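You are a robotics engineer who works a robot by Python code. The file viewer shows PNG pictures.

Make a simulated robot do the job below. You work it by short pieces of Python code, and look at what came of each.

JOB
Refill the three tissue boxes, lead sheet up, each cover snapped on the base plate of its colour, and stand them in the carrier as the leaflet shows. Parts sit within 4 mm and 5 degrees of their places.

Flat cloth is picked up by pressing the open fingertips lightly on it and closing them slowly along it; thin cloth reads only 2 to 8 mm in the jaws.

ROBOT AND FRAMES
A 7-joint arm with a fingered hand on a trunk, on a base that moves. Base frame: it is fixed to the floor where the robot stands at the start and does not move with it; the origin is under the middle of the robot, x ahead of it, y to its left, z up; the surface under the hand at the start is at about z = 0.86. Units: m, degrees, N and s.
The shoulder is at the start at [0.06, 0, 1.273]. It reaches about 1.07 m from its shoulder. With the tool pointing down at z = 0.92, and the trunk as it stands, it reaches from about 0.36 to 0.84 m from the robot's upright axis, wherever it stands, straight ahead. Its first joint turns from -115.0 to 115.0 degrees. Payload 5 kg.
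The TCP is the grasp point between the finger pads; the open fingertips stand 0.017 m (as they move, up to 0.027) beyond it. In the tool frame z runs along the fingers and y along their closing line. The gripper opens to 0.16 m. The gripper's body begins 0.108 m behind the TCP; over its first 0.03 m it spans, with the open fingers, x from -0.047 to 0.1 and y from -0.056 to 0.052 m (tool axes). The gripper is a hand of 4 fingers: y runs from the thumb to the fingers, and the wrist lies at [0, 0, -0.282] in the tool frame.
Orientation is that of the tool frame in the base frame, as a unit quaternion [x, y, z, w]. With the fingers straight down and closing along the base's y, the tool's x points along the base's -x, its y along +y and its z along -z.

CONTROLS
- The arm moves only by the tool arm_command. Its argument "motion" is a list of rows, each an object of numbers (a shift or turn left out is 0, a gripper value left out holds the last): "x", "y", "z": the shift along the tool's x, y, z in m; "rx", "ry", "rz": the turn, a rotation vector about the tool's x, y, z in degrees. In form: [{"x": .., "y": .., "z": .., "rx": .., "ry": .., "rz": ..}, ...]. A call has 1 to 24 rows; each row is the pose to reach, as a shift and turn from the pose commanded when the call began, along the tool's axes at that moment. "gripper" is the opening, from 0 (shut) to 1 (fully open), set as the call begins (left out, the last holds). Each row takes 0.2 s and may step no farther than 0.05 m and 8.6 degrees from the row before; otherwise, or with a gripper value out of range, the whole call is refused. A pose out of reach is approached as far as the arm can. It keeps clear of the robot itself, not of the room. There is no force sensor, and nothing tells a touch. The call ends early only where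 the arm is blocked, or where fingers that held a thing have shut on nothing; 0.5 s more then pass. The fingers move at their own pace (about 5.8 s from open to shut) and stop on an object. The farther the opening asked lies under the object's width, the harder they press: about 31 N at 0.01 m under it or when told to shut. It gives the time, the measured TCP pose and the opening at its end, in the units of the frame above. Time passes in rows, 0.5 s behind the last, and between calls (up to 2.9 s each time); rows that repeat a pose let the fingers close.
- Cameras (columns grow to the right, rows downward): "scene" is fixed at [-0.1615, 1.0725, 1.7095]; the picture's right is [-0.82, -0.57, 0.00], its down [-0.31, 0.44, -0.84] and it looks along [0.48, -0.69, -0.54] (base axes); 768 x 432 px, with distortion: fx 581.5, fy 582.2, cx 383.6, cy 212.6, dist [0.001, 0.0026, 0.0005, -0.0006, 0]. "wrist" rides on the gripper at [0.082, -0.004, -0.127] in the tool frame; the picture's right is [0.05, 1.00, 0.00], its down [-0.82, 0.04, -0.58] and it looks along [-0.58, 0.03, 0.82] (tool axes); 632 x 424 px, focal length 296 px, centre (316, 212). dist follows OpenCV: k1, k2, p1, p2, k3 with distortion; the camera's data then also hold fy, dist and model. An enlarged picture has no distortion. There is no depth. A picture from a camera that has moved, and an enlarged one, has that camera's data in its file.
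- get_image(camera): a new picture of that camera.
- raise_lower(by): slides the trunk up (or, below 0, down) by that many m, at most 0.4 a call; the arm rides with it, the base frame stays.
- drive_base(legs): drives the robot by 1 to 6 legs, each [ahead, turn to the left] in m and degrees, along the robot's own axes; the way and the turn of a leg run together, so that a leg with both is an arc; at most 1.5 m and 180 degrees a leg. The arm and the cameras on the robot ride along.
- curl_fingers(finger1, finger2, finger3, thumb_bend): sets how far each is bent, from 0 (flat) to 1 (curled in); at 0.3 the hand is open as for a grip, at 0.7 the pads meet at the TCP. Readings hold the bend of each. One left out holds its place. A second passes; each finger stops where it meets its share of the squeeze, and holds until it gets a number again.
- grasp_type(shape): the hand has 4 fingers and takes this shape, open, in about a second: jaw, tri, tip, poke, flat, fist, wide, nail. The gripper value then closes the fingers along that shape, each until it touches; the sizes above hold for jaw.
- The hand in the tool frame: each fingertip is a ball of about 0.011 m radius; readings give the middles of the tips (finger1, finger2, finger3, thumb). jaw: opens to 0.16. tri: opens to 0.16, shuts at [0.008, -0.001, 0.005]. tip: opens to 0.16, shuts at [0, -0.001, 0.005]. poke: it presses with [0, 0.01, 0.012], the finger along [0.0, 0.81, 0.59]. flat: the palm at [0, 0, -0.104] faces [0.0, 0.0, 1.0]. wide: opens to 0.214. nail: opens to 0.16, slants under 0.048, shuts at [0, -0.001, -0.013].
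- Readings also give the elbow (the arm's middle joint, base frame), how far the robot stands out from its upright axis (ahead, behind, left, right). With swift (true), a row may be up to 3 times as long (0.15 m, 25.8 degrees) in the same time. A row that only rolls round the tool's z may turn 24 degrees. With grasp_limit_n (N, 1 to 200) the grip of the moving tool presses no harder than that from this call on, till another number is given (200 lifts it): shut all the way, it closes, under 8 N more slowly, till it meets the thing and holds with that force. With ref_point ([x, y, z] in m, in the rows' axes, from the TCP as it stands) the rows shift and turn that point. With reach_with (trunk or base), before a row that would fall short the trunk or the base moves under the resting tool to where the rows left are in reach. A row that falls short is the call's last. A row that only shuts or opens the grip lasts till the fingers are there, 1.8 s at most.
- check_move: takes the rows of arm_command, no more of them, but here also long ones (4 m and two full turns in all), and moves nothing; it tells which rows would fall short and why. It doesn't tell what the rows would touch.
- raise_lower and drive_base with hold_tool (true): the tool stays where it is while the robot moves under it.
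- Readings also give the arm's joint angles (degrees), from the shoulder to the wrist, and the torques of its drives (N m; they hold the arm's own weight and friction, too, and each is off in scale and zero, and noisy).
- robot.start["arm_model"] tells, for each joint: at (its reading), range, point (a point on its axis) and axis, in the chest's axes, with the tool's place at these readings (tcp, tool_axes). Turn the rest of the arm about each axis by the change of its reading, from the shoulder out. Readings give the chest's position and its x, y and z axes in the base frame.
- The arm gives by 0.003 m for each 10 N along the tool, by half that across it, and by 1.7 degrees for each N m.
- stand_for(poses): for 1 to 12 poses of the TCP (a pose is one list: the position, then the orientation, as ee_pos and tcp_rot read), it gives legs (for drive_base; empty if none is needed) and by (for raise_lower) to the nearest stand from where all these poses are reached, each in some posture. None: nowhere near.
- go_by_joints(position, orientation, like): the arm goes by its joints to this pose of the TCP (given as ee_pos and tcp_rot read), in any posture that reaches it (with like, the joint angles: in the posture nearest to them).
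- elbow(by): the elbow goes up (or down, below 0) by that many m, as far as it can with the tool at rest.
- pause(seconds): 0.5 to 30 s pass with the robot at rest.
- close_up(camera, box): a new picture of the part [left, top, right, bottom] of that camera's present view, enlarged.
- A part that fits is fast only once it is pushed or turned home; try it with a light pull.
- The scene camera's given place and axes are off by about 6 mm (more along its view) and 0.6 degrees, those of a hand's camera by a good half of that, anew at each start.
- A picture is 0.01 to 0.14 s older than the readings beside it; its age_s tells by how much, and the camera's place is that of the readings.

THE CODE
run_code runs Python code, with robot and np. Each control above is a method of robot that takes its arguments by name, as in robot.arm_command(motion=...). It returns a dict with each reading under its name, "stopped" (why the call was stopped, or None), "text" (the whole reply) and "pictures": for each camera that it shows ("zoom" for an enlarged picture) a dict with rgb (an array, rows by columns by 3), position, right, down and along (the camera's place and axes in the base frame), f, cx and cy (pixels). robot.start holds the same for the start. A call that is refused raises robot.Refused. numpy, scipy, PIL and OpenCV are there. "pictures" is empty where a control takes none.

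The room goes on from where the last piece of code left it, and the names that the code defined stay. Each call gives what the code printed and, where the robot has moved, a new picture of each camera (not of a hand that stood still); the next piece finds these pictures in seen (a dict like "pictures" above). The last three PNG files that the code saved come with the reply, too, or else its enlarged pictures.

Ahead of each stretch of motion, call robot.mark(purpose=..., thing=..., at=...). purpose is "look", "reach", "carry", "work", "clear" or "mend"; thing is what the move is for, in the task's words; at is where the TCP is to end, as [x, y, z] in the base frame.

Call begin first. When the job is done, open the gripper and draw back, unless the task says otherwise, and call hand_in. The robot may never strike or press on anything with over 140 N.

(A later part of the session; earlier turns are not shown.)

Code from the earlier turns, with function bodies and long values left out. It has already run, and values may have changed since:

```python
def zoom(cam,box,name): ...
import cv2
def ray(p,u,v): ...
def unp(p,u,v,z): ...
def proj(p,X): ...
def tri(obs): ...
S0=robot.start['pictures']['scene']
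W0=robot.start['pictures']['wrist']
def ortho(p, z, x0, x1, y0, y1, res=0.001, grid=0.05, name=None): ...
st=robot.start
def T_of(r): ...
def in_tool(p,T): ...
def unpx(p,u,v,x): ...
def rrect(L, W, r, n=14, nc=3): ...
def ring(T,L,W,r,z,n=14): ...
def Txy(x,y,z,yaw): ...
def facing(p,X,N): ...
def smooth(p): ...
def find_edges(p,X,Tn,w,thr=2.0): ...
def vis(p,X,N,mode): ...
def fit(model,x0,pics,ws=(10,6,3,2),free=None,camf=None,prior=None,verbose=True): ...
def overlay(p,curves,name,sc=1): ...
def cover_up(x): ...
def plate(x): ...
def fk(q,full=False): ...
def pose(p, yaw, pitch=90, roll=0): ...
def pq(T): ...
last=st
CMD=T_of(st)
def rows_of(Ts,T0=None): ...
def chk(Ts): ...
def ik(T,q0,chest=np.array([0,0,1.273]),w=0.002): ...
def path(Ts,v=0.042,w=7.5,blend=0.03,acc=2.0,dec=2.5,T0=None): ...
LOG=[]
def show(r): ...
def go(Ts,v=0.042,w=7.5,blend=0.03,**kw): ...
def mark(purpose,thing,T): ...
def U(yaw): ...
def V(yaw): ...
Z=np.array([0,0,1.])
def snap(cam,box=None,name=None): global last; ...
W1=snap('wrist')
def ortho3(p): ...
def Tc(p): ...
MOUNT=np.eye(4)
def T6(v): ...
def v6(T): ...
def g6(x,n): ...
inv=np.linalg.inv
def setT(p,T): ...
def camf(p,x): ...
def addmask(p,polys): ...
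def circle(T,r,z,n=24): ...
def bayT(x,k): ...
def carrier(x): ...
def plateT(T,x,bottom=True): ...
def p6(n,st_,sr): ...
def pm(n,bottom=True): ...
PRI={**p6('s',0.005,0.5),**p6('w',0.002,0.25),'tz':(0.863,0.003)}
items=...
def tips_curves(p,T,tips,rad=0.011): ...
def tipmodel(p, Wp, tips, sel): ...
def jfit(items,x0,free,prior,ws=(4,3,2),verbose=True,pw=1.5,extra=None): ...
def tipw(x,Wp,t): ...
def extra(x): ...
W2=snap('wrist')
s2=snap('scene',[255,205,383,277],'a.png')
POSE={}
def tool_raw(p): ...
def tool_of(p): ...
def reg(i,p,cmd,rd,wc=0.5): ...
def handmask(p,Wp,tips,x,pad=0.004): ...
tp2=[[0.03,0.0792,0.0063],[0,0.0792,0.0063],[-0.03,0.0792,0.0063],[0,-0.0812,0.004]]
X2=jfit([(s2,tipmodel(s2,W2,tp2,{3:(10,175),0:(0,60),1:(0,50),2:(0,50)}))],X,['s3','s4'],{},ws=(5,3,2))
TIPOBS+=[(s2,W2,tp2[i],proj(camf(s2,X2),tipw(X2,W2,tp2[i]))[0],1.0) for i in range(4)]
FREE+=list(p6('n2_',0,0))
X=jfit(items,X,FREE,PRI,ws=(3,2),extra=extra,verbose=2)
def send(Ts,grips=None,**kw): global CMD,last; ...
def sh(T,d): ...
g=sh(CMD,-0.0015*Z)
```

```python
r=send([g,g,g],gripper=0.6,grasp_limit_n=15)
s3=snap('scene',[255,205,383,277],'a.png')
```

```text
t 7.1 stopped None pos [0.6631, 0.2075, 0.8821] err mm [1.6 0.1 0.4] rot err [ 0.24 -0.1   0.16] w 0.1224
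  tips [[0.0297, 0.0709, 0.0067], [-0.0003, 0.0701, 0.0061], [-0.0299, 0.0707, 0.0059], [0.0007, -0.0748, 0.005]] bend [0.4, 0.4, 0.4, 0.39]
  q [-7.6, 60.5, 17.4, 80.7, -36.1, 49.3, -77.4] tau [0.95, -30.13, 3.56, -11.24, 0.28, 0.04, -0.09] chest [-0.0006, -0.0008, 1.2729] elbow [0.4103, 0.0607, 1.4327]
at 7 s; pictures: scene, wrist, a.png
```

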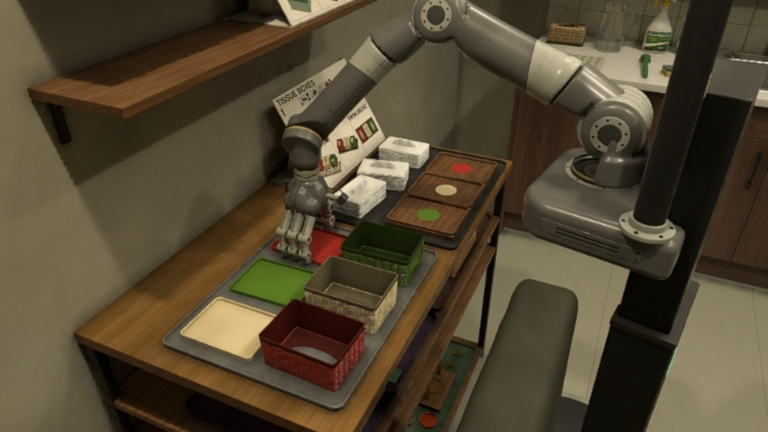

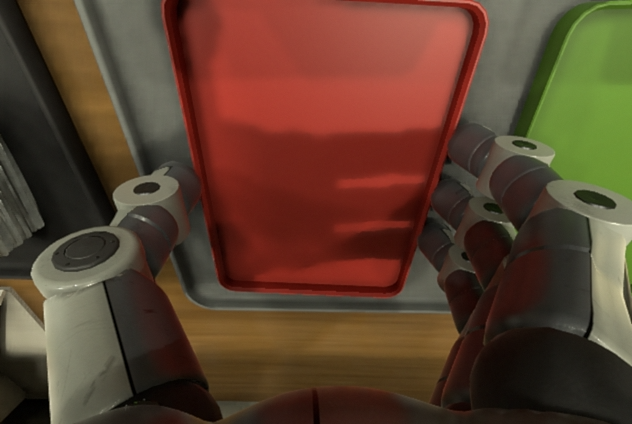

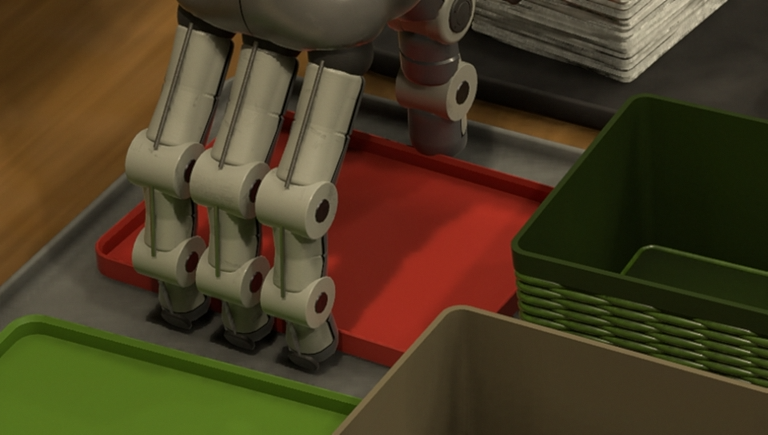

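```python
B={'r':bayT(X,-1),'c':bayT(X,0),'g':bayT(X,1)}
mark('carry','red base plate',sh(B['r'],0.025*Z))
r=send([sh(CMD,d*Z) for d in(0.004,0.012,0.024,0.036,0.044)])
s3=snap('scene',[255,190,383,277],'a.png')
```

```text
t 8.6 stopped None pos [0.6614, 0.2082, 0.9273] err mm [-0.1  0.8  1.6] rot err [-0.11 -0.12  0.16] w 0.1207
  tips [[0.0297, 0.0697, 0.006], [0.0005, 0.069, 0.0059], [-0.0304, 0.0698, 0.006], [0.0007, -0.0748, 0.005]] bend [0.4, 0.4, 0.4, 0.39]
  q [-6.7, 55.8, 18.7, 82.5, -35.7, 52.7, -79.3] tau [2.66, -29.5, 2.33, -13.92, -0.31, 0.33, -0.12] chest [-0.0004, -0.0007, 1.2729] elbow [0.3995, 0.0512, 1.4614]
at 9 s; pictures: scene, wrist, a.png
```

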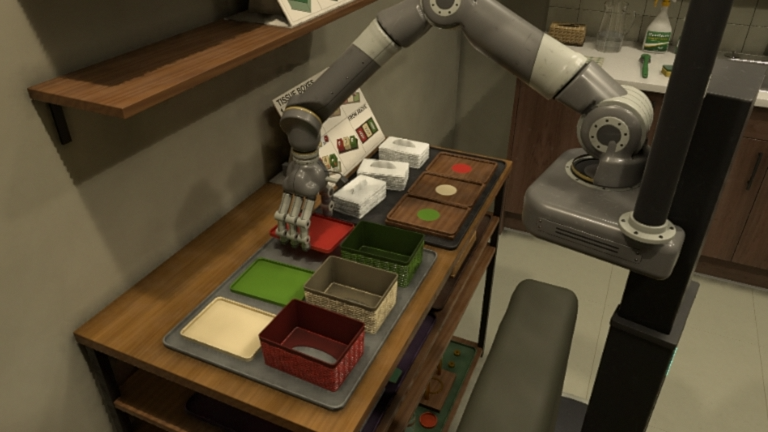

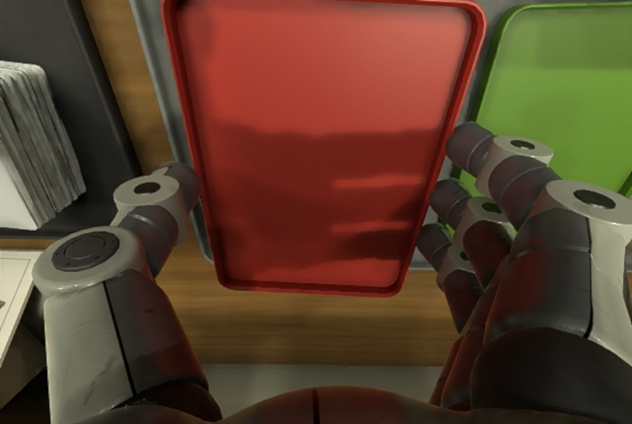

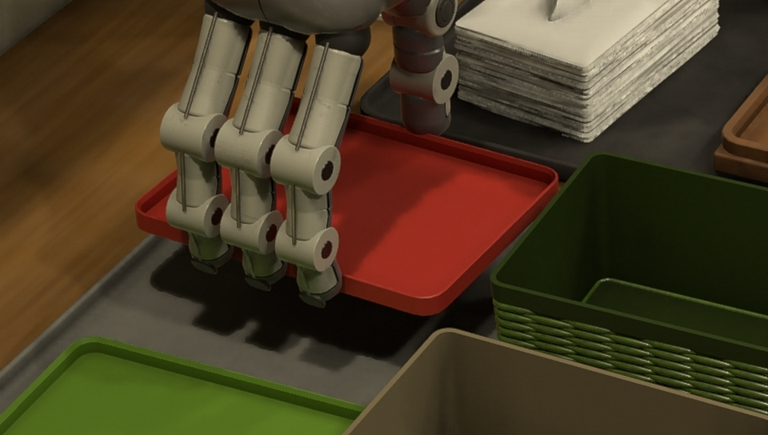

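```python
FLIP=pose([0,0,0],0)  # tool frame vs an upright part
def inhand(p,modelT,v0,ws=(5,3,2),prior=None,name=None):
    T=tool_of(p)
    m=lambda x:modelT(T@inv(FLIP)@T6(g6(x,'h')),x)
    x={**X,**{'h%d'%i:v0[i] for i in range(6)}}
    x=jfit([(p,m)],x,['h%d'%i for i in range(6)],prior or {},ws=ws)
    if name:overlay(camf(p,x),m(x),name,2)
    return inv(FLIP)@T6(g6(x,'h'))
W3=snap('wrist');W3['id']=3;handmask(W3,W3,last['fingertips'],X,0.002)
H=inhand(W3,plateT,[0,-0.002,-0.018,0,0,0])
tgt=B['r']@inv(H);print(tgt[:3,3])
yk=X['kyaw'];p0=CMD[:3,3]
hv=pose([tgt[0,3],tgt[1,3],0.915],yk)
r=go([pose([p0[0],p0[1],0.99],9),pose([tgt[0,3],tgt[1,3]+0.03,0.975],yk),pose([tgt[0,3],tgt[1,3],0.94],yk),hv],v=0.038)
s4=snap('scene',[395,120,523,200],'a.png')
```

```text
[(126, 0.38)]
{'h0': 0.0007, 'h1': -0.0024, 'h2': -0.0178, 'h3': 1.2911, 'h4': 0.7862, 'h5': 0.3227}
[ 0.5463 -0.3543  0.8959]
t 13.0 stopped None pos [0.5461, -0.3533, 0.9136] err mm [-0.2  1.  -1.4] rot err [-0.22 -0.14  0.17] w 0.1206
  tips [[0.0297, 0.0697, 0.006], [0.0005, 0.069, 0.0059], [-0.0304, 0.0698, 0.006], [0.0007, -0.0748, 0.005]] bend [0.4, 0.4, 0.4, 0.39]
  q [48.9, 53.4, 17.9, 90.2, -34.5, 46.6, -133.4] tau [1.16, -29.05, 2.58, -12.4, -0.21, 0.12, -0.16] chest [-0.0005, -0.0009, 1.2729] elbow [0.289, -0.2425, 1.4742]
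at 13 s; pictures: scene, wrist, a.png
```

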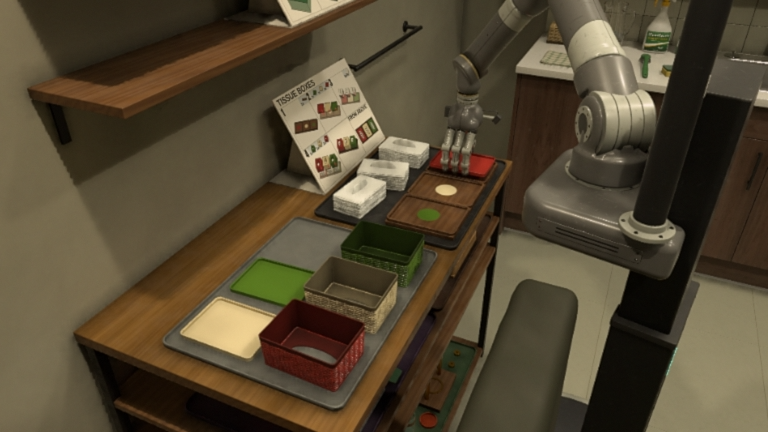

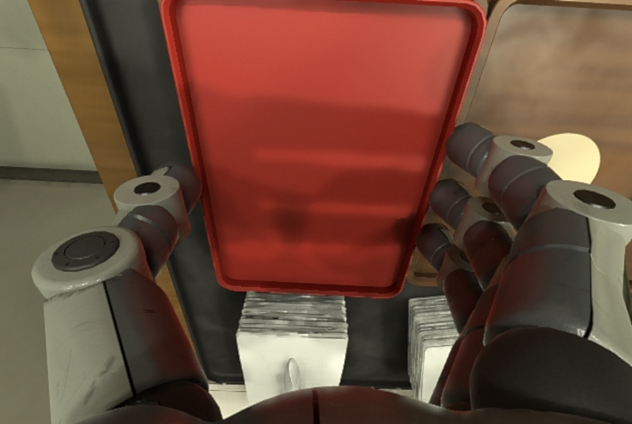

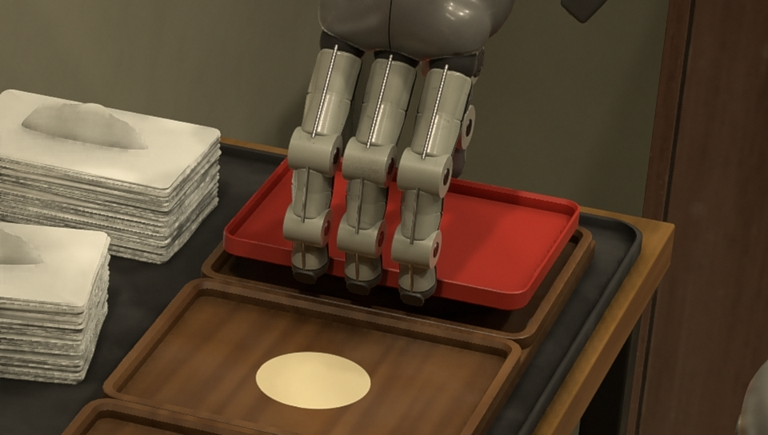

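```python
NID=[3]
def wsnap(wc=0.5):
    NID[0]+=1;W=snap('wrist');W['id']=NID[0];reg(W['id'],W,CMD[:3,3],last['ee_pos'],wc);W['tips']=last['fingertips'];W['cmd']=CMD.copy()
    PRI.update(p6('n%d_'%W['id'],0.0006 if wc else 0.001,0.05));handmask(W,W,W['tips'],X,0.002)
    addmask(W,[[(200,424),(260,388),(380,385),(440,400),(440,424)]]);return W
def wzoom(W,box,name=None):
    p=snap('wrist',box,name);p['id']=W['id'];handmask(p,W,W['tips'],X,0.002);return p
def ssnap(c,W=None,half=64,name=None):
    u,v=proj(camf(S0,X),c)[0];p=snap('scene',[u-half,v-half*0.5625,u+half,v+half*0.5625],name)
    if W is not None:
        handmask(p,W,W['tips'],X,0.003);T=tool_of(W);boxmask(p,T,[-.05,-.06,-.30],[.05,.06,-.10]);boxmask(p,T,[0.04,-.025,-.165],[.105,.025,-.108])
    return p
def boxmask(p,T,lo,hi,x=None):
    q=camf(p,x or X);C=np.array([[a,b,c] for a in(lo[0],hi[0]) for b in(lo[1],hi[1]) for c in(lo[2],hi[2])])
    C=np.concatenate([C[i]*(1-t)+C[j]*t for i in range(8) for j in range(i) for t in [np.linspace(0,1,12)[:,None]]])@T[:3,:3].T+T[:3,3]
    C=C[(C-q['position'])@q['along']>0.005]
    m=p.get('mask',np.zeros(p['rgb'].shape[:2],np.uint8)).copy()
    if len(C)>2:cv2.fillConvexPoly(m,cv2.convexHull(np.clip(proj(q,C),-20000,20000).astype(np.int32)),1)
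    p['mask']=m;return p
def masked(p,T,lo,hi):return boxmask(dict(p),T,lo,hi)
def toolx(W,x):return tool_of(W)@T6(g6(x,'n%d_'%W['id']))
def K6(n):return [n+str(i) for i in range(6)]
def plate_over(k,H,placed=()):
    W=wsnap();s=ssnap(B[k][:3,3]+0.02*Z,W);T=tool_of(W)@H
    m=lambda x:plateT(toolx(W,x)@H@T6(g6(x,'h')),x)
    Wm=masked(W,T,[-.088,-.066,-.001],[.088,.066,.011])
    for j in placed:boxmask(Wm,B[j],[-.088,-.066,0],[.088,.066,.011])
    x=jfit([(W,m),(s,m),(Wm,carrier)],X,K6('h')+K6('n%d_'%W['id']),PRI,ws=(5,3,2),verbose=2)
    overlay(camf(s,x),m(x),'a.png');overlay(camf(W,x),m(x)+carrier(x),'b.png',2)
    Tp=toolx(W,x)@H@T6(g6(x,'h'));print('plate in bay',v6(inv(B[k])@Tp));print('in hand',v6(FLIP@H@T6(g6(x,'h'))))
    return Tp,Wm
Tp,W4m=plate_over('r',H)
```

```text
[(119, 0.32), (87, 0.29), (9, 1.1)]
{'h0': -0.0002, 'h1': -0.0009, 'h2': -0.0012, 'h3': 0.1112, 'h4': -1.1191, 'h5': 0.0381, 'n4_0': -0.0003, 'n4_1': 0.0003, 'n4_2': 0.0002, 'n4_3': 0.0017, 'n4_4': -0.0049, 'n4_5': -0.0052}
plate in bay [-0.0001  0.0001  0.0173  1.4526 -0.3189  0.0695]
in hand [ 0.0005 -0.0033 -0.019   1.4056 -0.3329  0.3474]
at 13 s; pictures: a.png, b.png
```

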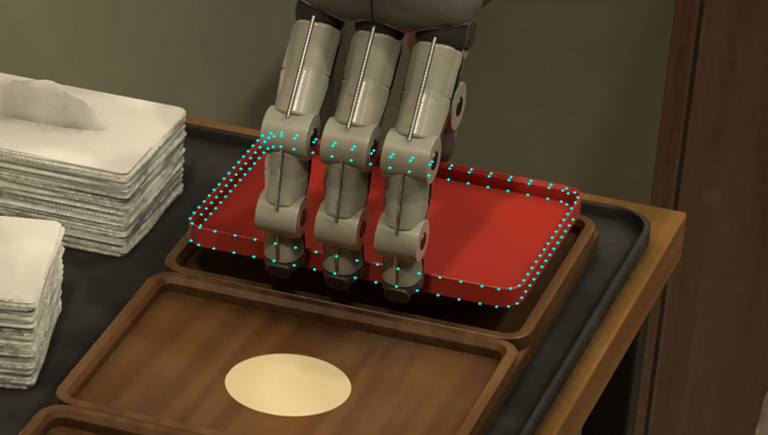

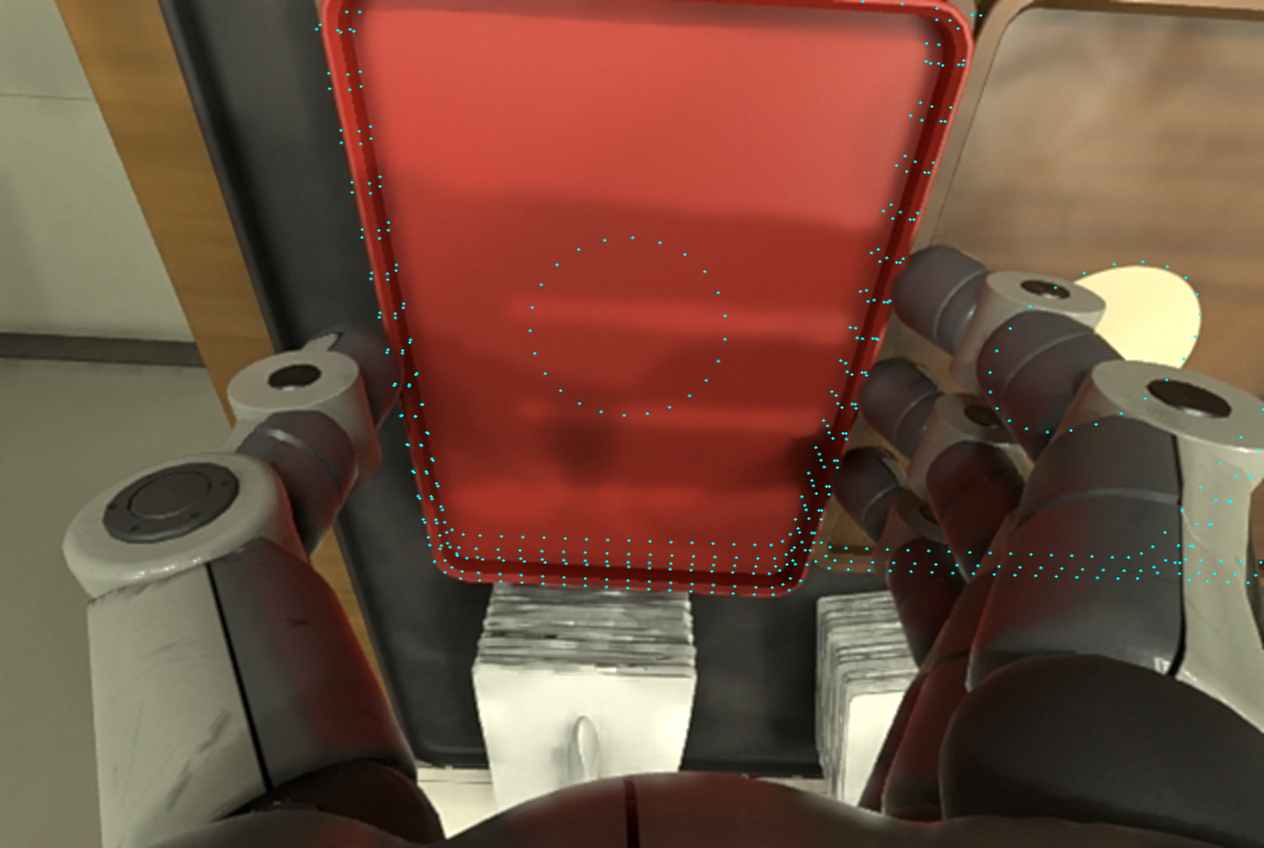

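```python
r=send([sh(CMD,-d*Z) for d in(0.005,0.010,0.0122)])
mark('clear','red base plate',CMD)
r=send([CMD],gripper=0.86)
def plate_in(k,placed=(),v0=(0,0,0,0,0,0)):
    W=wsnap();s=ssnap(B[k][:3,3]+0.01*Z,W)
    m=lambda x:plateT(B[k]@T6(g6(x,'h')),x,False)
    x=jfit([(W,m),(s,m)],{**X,**dict(zip(K6('h'),v0))},K6('h')+K6('n%d_'%W['id']),PRI,ws=(6,4,3,2))
    overlay(camf(s,x),m(x),'a.png');overlay(camf(W,x),m(x),'b.png',2)
    return B[k]@T6(g6(x,'h'))
Pl={};Pl['r']=plate_in('r')
```

```text
t 13.9 stopped None pos [0.5463, -0.3532, 0.9037] err mm [-0.   1.1  0.9] rot err [-0.33 -0.15  0.17] w 0.1206
  tips [[0.0297, 0.0697, 0.006], [0.0005, 0.069, 0.0059], [-0.0304, 0.0698, 0.006], [0.0007, -0.0748, 0.005]] bend [0.4, 0.4, 0.4, 0.39]
  q [48.7, 54.6, 17.7, 89.7, -34.6, 45.9, -133.0] tau [2.06, -27.66, 2.37, -10.85, -0.02, 0.12, -0.24] chest [-0.0007, -0.0009, 1.2729] elbow [0.2935, -0.2466, 1.4687]
t 15.2 stopped None pos [0.5464, -0.3534, 0.9012] err mm [ 0.1  0.9 -1.6] rot err [-0.22 -0.14  0.17] w 0.1377
  tips [[0.0297, 0.079, 0.0067], [0.0002, 0.0793, 0.0074], [-0.0302, 0.0788, 0.0074], [0.0002, -0.0824, 0.004]] bend [0.36, 0.36, 0.36, 0.36]
  q [48.6, 54.6, 17.6, 89.8, -34.6, 45.6, -132.9] tau [1.44, -29.34, 2.97, -12.15, -0.25, 0.21, -0.31] chest [-0.0005, -0.001, 1.2729] elbow [0.2914, -0.2444, 1.4684]
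[(145, 0.54), (75, 0.56)]
{'h0': -0.0012, 'h1': 0.0006, 'h2': 0.0014, 'h3': 0.2278, 'h4': -0.9308, 'h5': -0.1896}
at 15 s; pictures: scene, wrist, a.png, b.png
```

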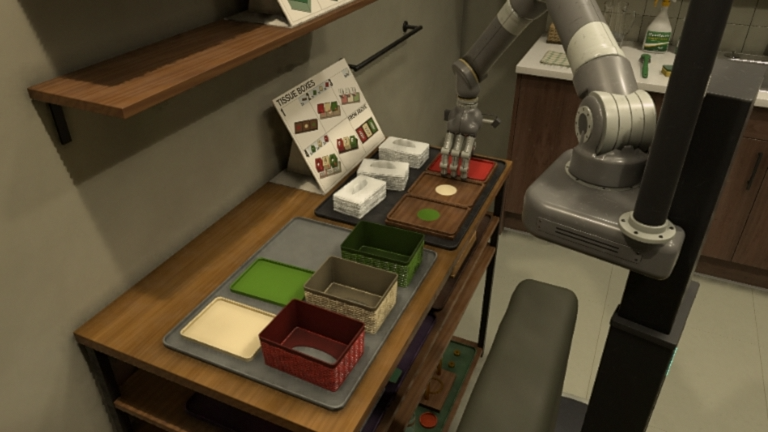

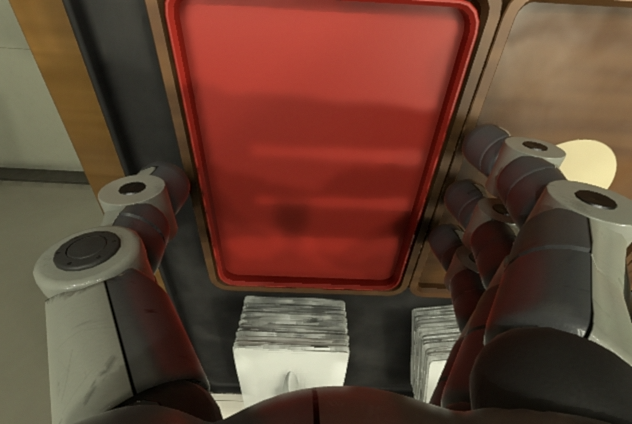

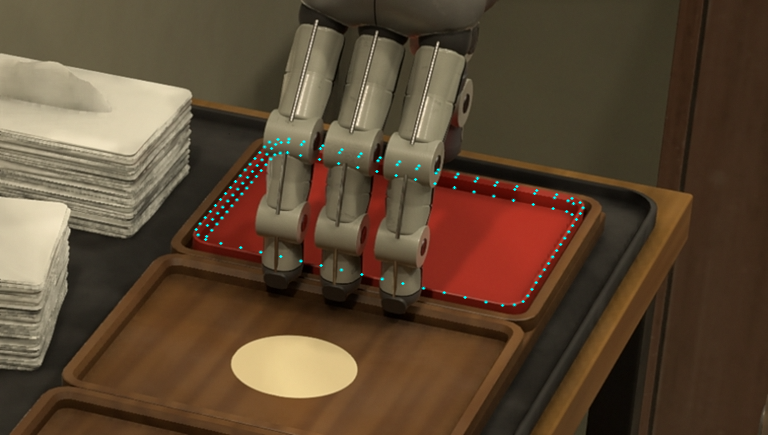

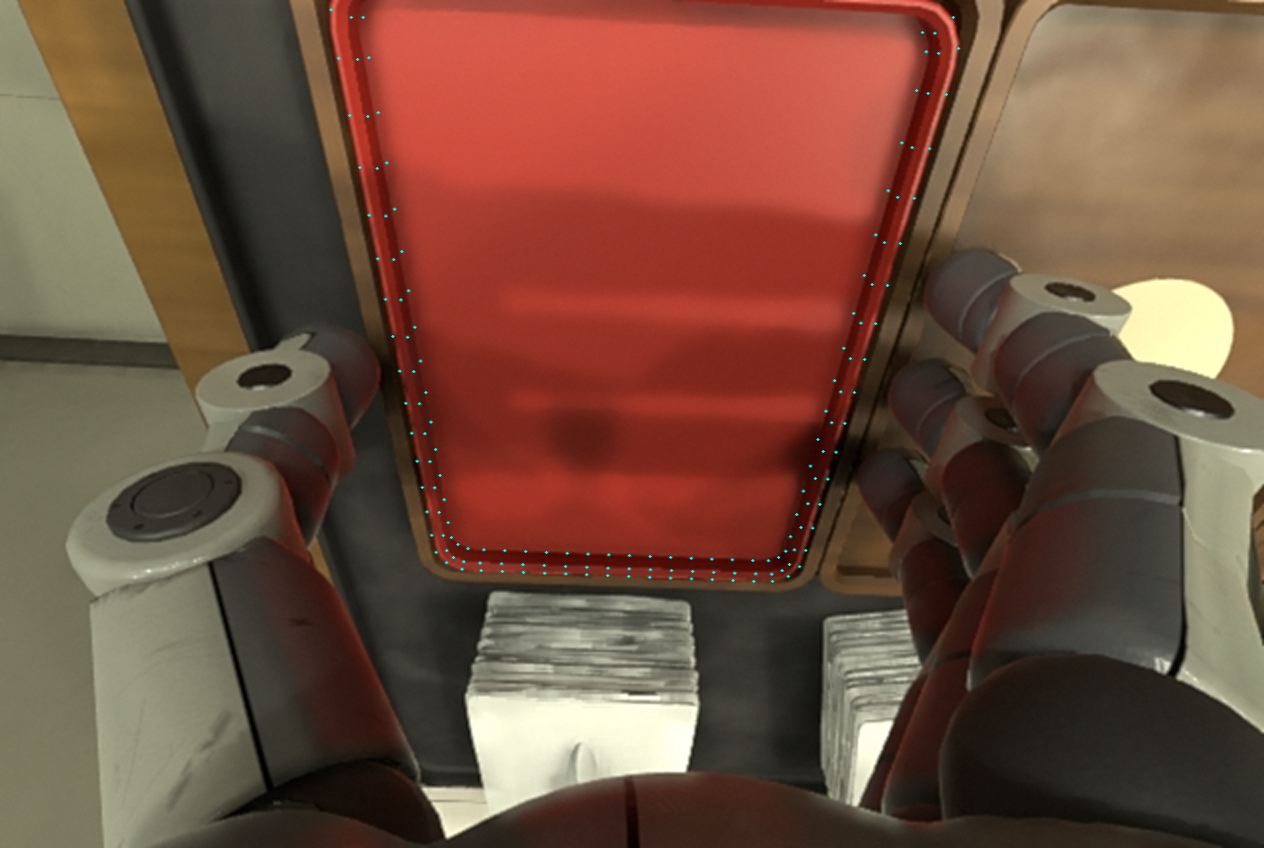

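```python
W6=wsnap();w6a=wzoom(W6,[195,215,325,305],'a.png');w6b=wzoom(W6,[320,215,450,305]);w6c=wzoom(W6,[410,0,540,90],'b.png');w6d=wzoom(W6,[130,0,260,90])
g=pose(np.array([X['pcx'],X['pcy'],0.8817])+0.0015*V(X['pcyaw']),X['pcyaw']+0.17)
mark('reach','cream base plate',g)
p0=CMD[:3,3]
Ts=path([pose([p0[0],p0[1]+0.005,0.985],yk),pose([0.60,0.1,1.0],yk),sh(g,0.105*Z-0.02*V(10)),sh(g,0.025*Z)],v=0.049,acc=1.5,dec=1.6);print(len(Ts))
print(np.array([T[:3,3] for T in Ts]))
```

```text
22
[[ 0.5463 -0.3527  0.9289]
 [ 0.5468 -0.3458  0.9737]
 [ 0.5513 -0.3078  0.9863]
 [ 0.5571 -0.2593  0.988 ]
 [ 0.5629 -0.2107  0.9896]
 [ 0.5687 -0.1621  0.9912]
 [ 0.5745 -0.1135  0.9929]
 [ 0.5803 -0.0649  0.9945]
 [ 0.5861 -0.0163  0.9961]
 [ 0.5919  0.0322  0.9977]
 [ 0.5976  0.0808  0.9993]
 [ 0.6003  0.1296  0.999 ]
 [ 0.601   0.1786  0.9974]
 [ 0.6016  0.2275  0.9958]
 [ 0.6023  0.2764  0.9942]
 [ 0.6029  0.3254  0.9926]
 [ 0.6035  0.3743  0.991 ]
 [ 0.6041  0.4232  0.9894]
 [ 0.6047  0.472   0.9876]
 [ 0.6044  0.508   0.9701]
 [ 0.6025  0.5213  0.9245]
 [ 0.6017  0.5257  0.9067]]
at 15 s; pictures: a.png, b.png
```

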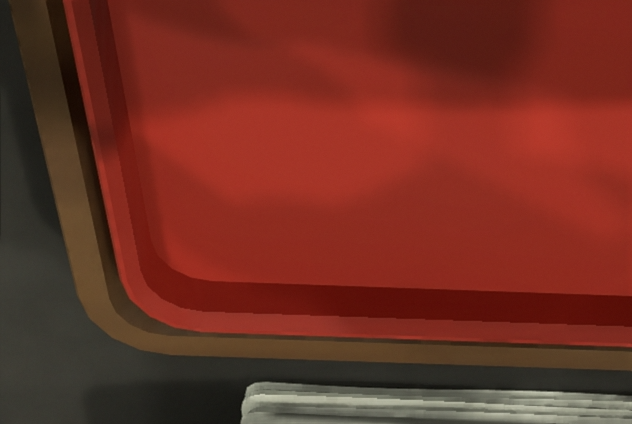

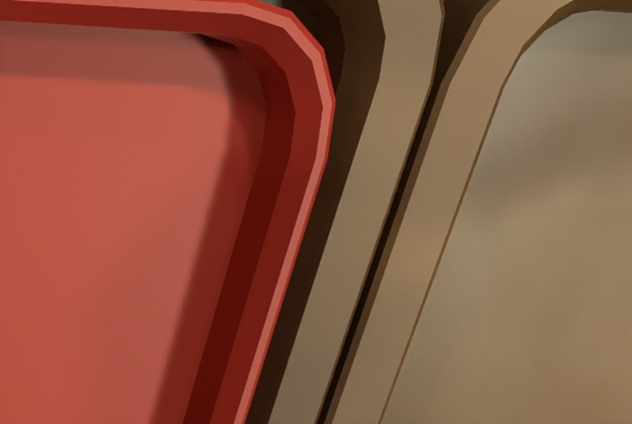

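```python
r=send(Ts)
def plateT(T,x,bottom=True):
    L,W_,r_=x['L'],x['W'],x['r'];t=x['t'];t0=x['t0']
    o=[(*ring(T,L,W_,r_,x['H']),'all'),(*ring(T,L-2*t,W_-2*t,r_-t,x['ch']),'back'),(*ring(T,L-2*t,W_-2*t,r_-t,x['fl']),'back')]
    return o+([(*ring(T,L,W_,r_,0),'front')] if bottom else [])
X.update(t0=0.001,t=0.003,ch=0.0073,fl=0.003)
W7=wsnap();w7=wzoom(W7,[130,0,520,300])
X.update(qrx=B['r'][0,3],qry=B['r'][1,3]+0.0005,qryaw=yk)
def qm(n):return lambda x:plateT(Txy(x['q%sx'%n],x['q%sy'%n],x['kz'],x['q%syaw'%n]),x,False)
def bayrim(x):
    return [(*ring(bayT(x,k),x['bL']+2*x['bt'],x['bW']+2*x['bt'],x['br']+x['bt'],x['bH']),'all') for k in(-1,0,1)]
items+=[(W7,pm('c')),(W6,qm('r'))]+[(p,lambda x:qm('r')(x)+bayrim(x)) for p in(w6a,w6b)]
FREE+=['ch','qrx','qry','qryaw']+K6('n%d_'%W6['id'])+K6('n%d_'%W7['id'])
X=jfit(items,X,FREE,PRI,ws=(4,2),extra=extra,verbose=2)
overlay(camf(W7,X),pm('c')(X),'a.png',2);overlay(camf(w6a,X),qm('r')(X)+bayrim(X),'b.png');overlay(camf(w6c,X),qm('r')(X)+bayrim(X),'c.png')
print(v6(FLIP@inv(toolx(W7,X))@Txy(X['pcx'],X['pcy'],X['tz'],X['pcyaw'])))
```

```text
t 20.1 stopped None pos [0.6018, 0.5265, 0.9079] err mm [0.1 0.8 1.2] rot err [-0.11 -0.01  0.17] w 0.138
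  tips [[0.0297, 0.079, 0.0067], [0.0002, 0.0793, 0.0074], [-0.0302, 0.0788, 0.0074], [0.0002, -0.0824, 0.004]] bend [0.36, 0.36, 0.36, 0.36]
  q [-37.6, 76.7, 18.5, 40.9, -41.3, 76.1, -71.2] tau [2.19, -34.67, 2.55, -15.8, -0.05, 0.26, -0.08] chest [-0.0005, -0.0005, 1.2729] elbow [0.3573, 0.2445, 1.3258]
[(217, 0.24), (238, 0.24), (279, 0.37), (334, 0.42), (164, 0.24), (72, 0.37), (120, 0.18), (121, 0.23), (132, 0.15), (158, 0.27), (107, 0.43), (147, 0.27), (67, 0.22), (60, 0.29)]
{'kx': 0.5198, 'ky': -0.2135, 'kz': 0.8785, 'kyaw': 10.9289, 'pitch': 0.1459, 'dot': 0.0301, 'bL': 0.1806, 'bW': 0.1353, 'br': 0.0087, 'bH': 0.007, 'bt': 0.0046, 'L': 0.1712, 'W': 0.1277, 'r': 0.0114, 'H': 0.0099, 't': 0.0026, 'fl': 0.002, 'tz': 0.8652, 's0': 0.0, 's1': 0.0048, 's2': -0.0029, 's3': 0.5588, 's4': -0.0204, 's5': -0.1515, 'prx': 0.6623, 'pry': 0.2066, 'pryaw': 8.7468, 'pgx': 0.632, 'pgy': 0.3654, 'pgyaw': 12.7418, 'pcx': 0.6019, 'pcy': 0.524, 'pcyaw': 10.7622, 'w0': -0.0022, 'w1': 0.0003, 'w2': -0.0019, 'w3': -0.0093, 'w4': -0.2472, 'w5': -0.109, 'n0_0': 0.0002, 'n0_1': 0.0002, 'n0_2': 0.0002, 'n0_3': -0.0012, 'n0_4': 0.0112, 'n0_5': -0.0049, 'n1_0': 0.0001, 'n1_1': 0.0, 'n1_2': -0.0004, 'n1_3': 0.0048, 'n1_4': 0.0112, 'n1_5': 0.0216, 'n2_0': -0.0001, 'n2_1': -0.0008, 'n2_2': -0.0003, 'n2_3': 0.0091, 'n2_4': -0.0185, 'n2_5': -0.0129, 'ch': 0.0081, 'qrx': 0.5477, 'qry': -0.3568, 'qryaw': 10.8517, 'n6_0': -0.0003, 'n6_1': 0.0001, 'n6_2': 0.0002, 'n6_3': -0.0053, 'n6_4': -0.0062, 'n6_5': -0.0019, 'n7_0': 0.0, 'n7_1': 0.0004, 'n7_2': 0.0002, 'n7_3': 0.0015, 'n7_4': 0.0017, 'n7_5': -0.0045}
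extra [ 0.6  0.1  0.7  0.1  0.8  0.   1.3 -0.4 -0.1  0.1  0.1  0.2  0.   0.1
 -0.   0.1 -0.8 -0.1 -0.6 -0.1 -0.4 -0.1 -0.8  0.5]
[-0.0003 -0.0022 -0.0421  0.0255 -0.0113  0.0644]
at 20 s; pictures: scene, wrist, a.png, b.png, c.png
```

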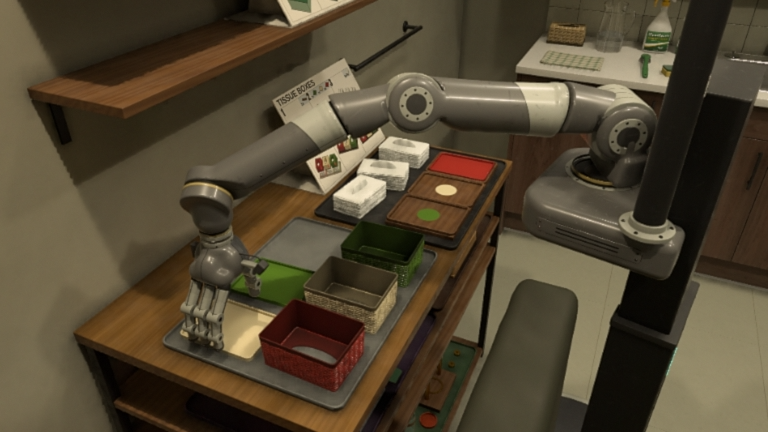

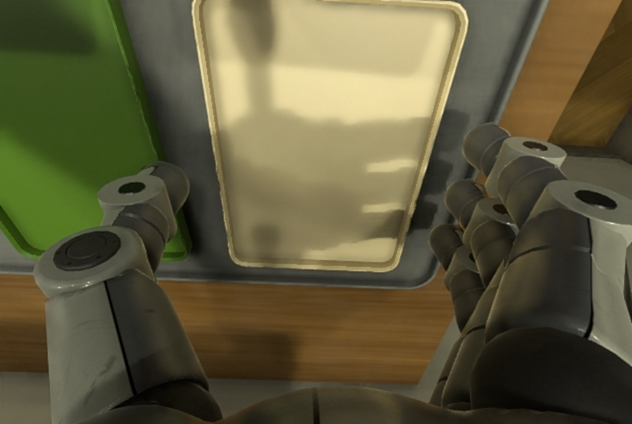

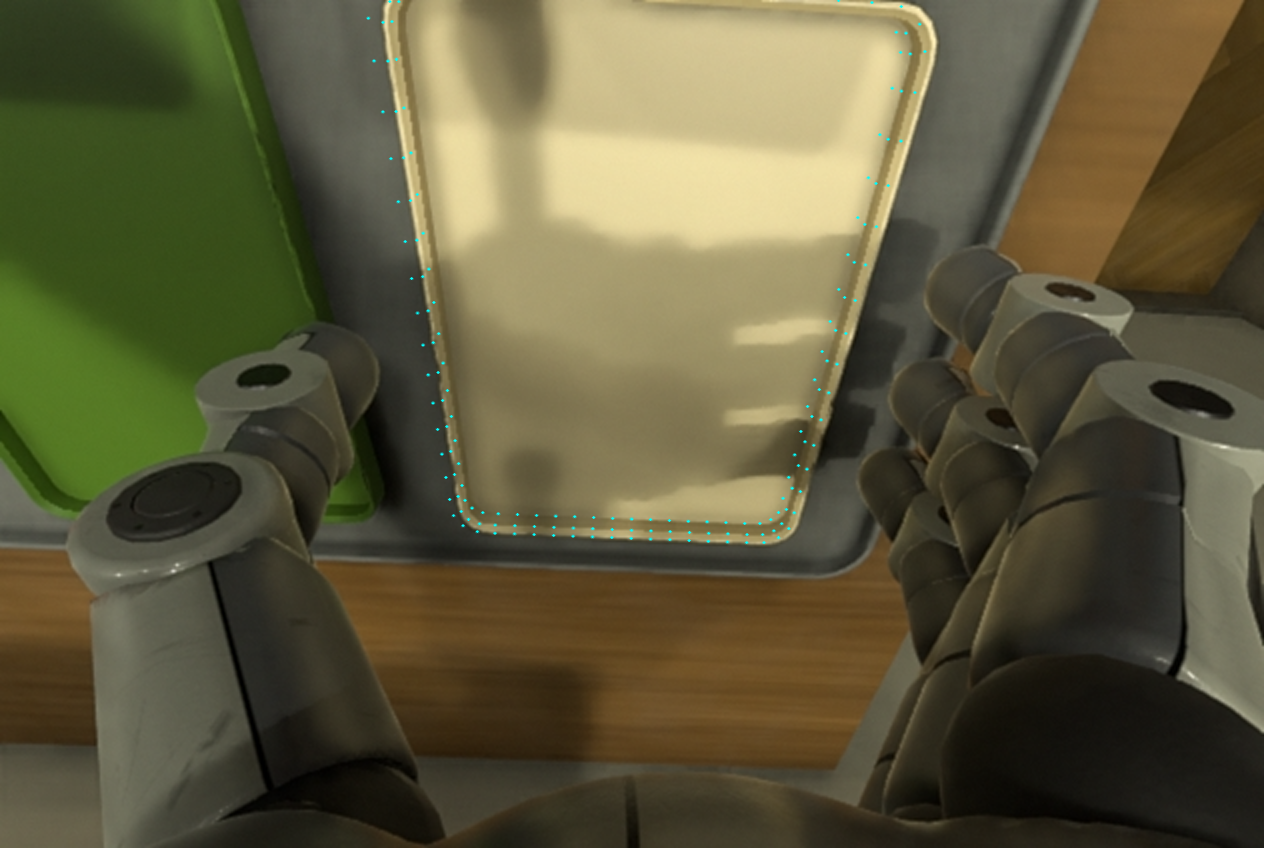

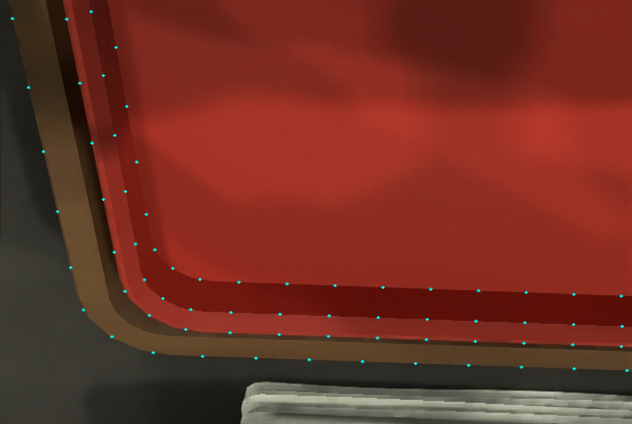

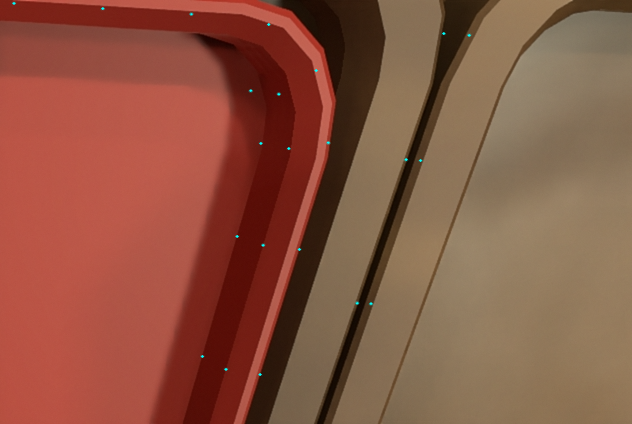

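```python
X['n7_1']=-0.0023
X=jfit([(W7,pm('c'))],X,K6('n7_')[:3],{},ws=(4,2),verbose=2)
X=jfit(items,X,FREE,PRI,ws=(2,2),extra=extra,verbose=2)
overlay(camf(W7,X),pm('c')(X)+pm('g')(X),'a.png',2)
print(v6(FLIP@inv(toolx(W7,X))@Txy(X['pcx'],X['pcy'],X['tz'],X['pcyaw'])))
wzoom(W7,[365,165,470,235],'b.png');wzoom(W7,[170,165,275,235],'c.png');
```

```text
[(153, 0.27)]
{'n7_0': 0.001, 'n7_1': -0.0025, 'n7_2': -0.0007}
[(219, 0.25), (246, 0.25), (275, 0.27), (331, 0.48), (165, 0.24), (66, 0.25), (120, 0.22), (121, 0.25), (128, 0.12), (153, 0.27), (152, 0.25), (147, 0.25), (67, 0.23), (63, 0.21)]
{'kx': 0.5196, 'ky': -0.2134, 'kz': 0.8784, 'kyaw': 10.9513, 'pitch': 0.1462, 'dot': 0.0302, 'bL': 0.1809, 'bW': 0.1355, 'br': 0.0088, 'bH': 0.007, 'bt': 0.0047, 'L': 0.1715, 'W': 0.1281, 'r': 0.0116, 'H': 0.0098, 't': 0.0027, 'fl': 0.0019, 'tz': 0.8647, 's0': 0.0003, 's1': 0.0048, 's2': -0.0067, 's3': 0.5457, 's4': -0.0381, 's5': -0.1679, 'prx': 0.6626, 'pry': 0.2073, 'pryaw': 8.792, 'pgx': 0.6323, 'pgy': 0.3665, 'pgyaw': 12.7848, 'pcx': 0.6021, 'pcy': 0.5255, 'pcyaw': 10.7619, 'w0': -0.0025, 'w1': 0.0004, 'w2': -0.0022, 'w3': 0.0089, 'w4': -0.2062, 'w5': -0.1332, 'n0_0': 0.0004, 'n0_1': 0.0, 'n0_2': -0.0001, 'n0_3': -0.0026, 'n0_4': 0.0071, 'n0_5': -0.0008, 'n1_0': -0.0002, 'n1_1': 0.0007, 'n1_2': -0.0001, 'n1_3': 0.0027, 'n1_4': 0.0089, 'n1_5': 0.0118, 'n2_0': -0.0004, 'n2_1': -0.0001, 'n2_2': 0.0001, 'n2_3': 0.0089, 'n2_4': -0.02, 'n2_5': -0.0097, 'ch': 0.0081, 'qrx': 0.5478, 'qry': -0.3569, 'qryaw': 10.8967, 'n6_0': -0.0002, 'n6_1': 0.0001, 'n6_2': 0.0003, 'n6_3': -0.0023, 'n6_4': -0.0032, 'n6_5': 0.002, 'n7_0': 0.0005, 'n7_1': -0.0008, 'n7_2': -0.0002, 'n7_3': 0.0094, 'n7_4': 0.0069, 'n7_5': -0.0058}
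extra [ 0.7 -0.1  0.9 -0.1  1.2 -0.1  1.1 -0.2  0.8 -0.1  0.1  0.4  0.   0.2
 -0.   0.  -0.8 -0.4 -0.4 -0.4 -0.  -0.3 -1.   0.8]
[ 0.0007  0.0005 -0.043   0.0334 -0.0165  0.0629]
at 20 s; pictures: a.png, b.png, c.png
```

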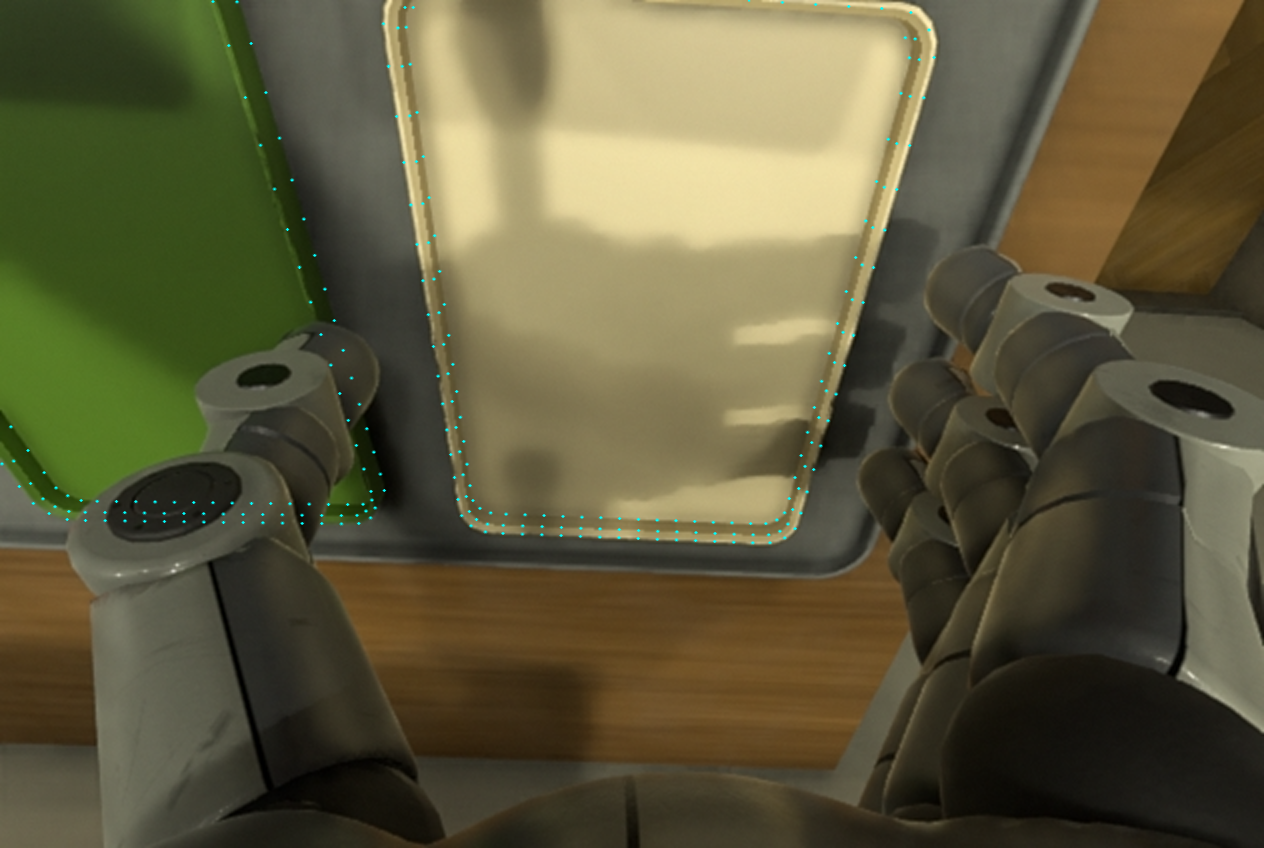

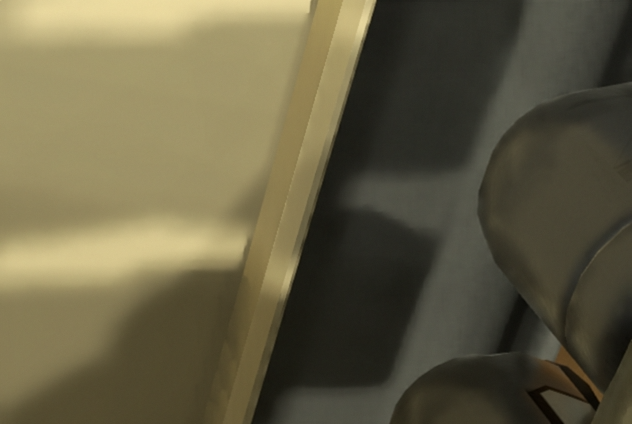

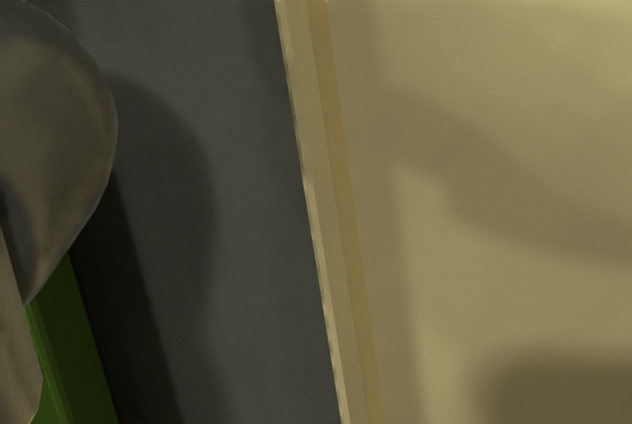

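```python
B={'r':bayT(X,-1),'c':bayT(X,0),'g':bayT(X,1)}
def rel(d,T=None):
    T=CMD if T is None else T
    return T@inv(FLIP)@T6(np.r_[d,np.zeros(6-len(d))])@FLIP
r=send([rel([0.0005,0.0015,-0.010]),rel([0.0007,0.002,-0.021]),rel([0.0007,0.002,-0.0262])])
r=send([CMD],gripper=0.6,grasp_limit_n=15)
W8=wsnap();H=inhand(W8,plateT,[0,-0.002,-0.0175,0,0,0],name='a.png')
```

```text
t 21.2 stopped None pos [0.6015, 0.5282, 0.8823] err mm [-0.5  0.4  1.8] rot err [-0.1  -0.12  0.17] w 0.138
  tips [[0.0297, 0.079, 0.0067], [0.0002, 0.0793, 0.0074], [-0.0302, 0.0788, 0.0074], [0.0002, -0.0824, 0.004]] bend [0.36, 0.36, 0.36, 0.36]
  q [-38.3, 80.2, 18.4, 37.6, -41.2, 75.4, -71.4] tau [1.88, -35.98, 1.59, -15.89, -0.13, 0.08, -0.17] chest [-0.0005, -0.0004, 1.2729] elbow [0.3573, 0.2519, 1.3019]
t 22.5 stopped None pos [0.6023, 0.5276, 0.8826] err mm [ 0.3 -0.2  2.1] rot err [0.11 0.01 0.17] w 0.1225
  tips [[0.0304, 0.0704, 0.0073], [0.0002, 0.0694, 0.0062], [-0.0299, 0.0694, 0.0068], [0.001, -0.0759, 0.0051]] bend [0.4, 0.4, 0.4, 0.39]
  q [-38.4, 80.3, 18.2, 37.3, -41.4, 75.9, -71.5] tau [0.55, -33.1, 1.41, -14.65, 0.11, 0.25, -0.22] chest [-0.0006, -0.0006, 1.2729] elbow [0.3592, 0.2518, 1.3009]
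[(130, 0.24)]
{'h0': -0.0014, 'h1': -0.0027, 'h2': -0.0172, 'h3': 0.8508, 'h4': -0.0269, 'h5': -0.0297}
at 22 s; pictures: scene, wrist, a.png
```

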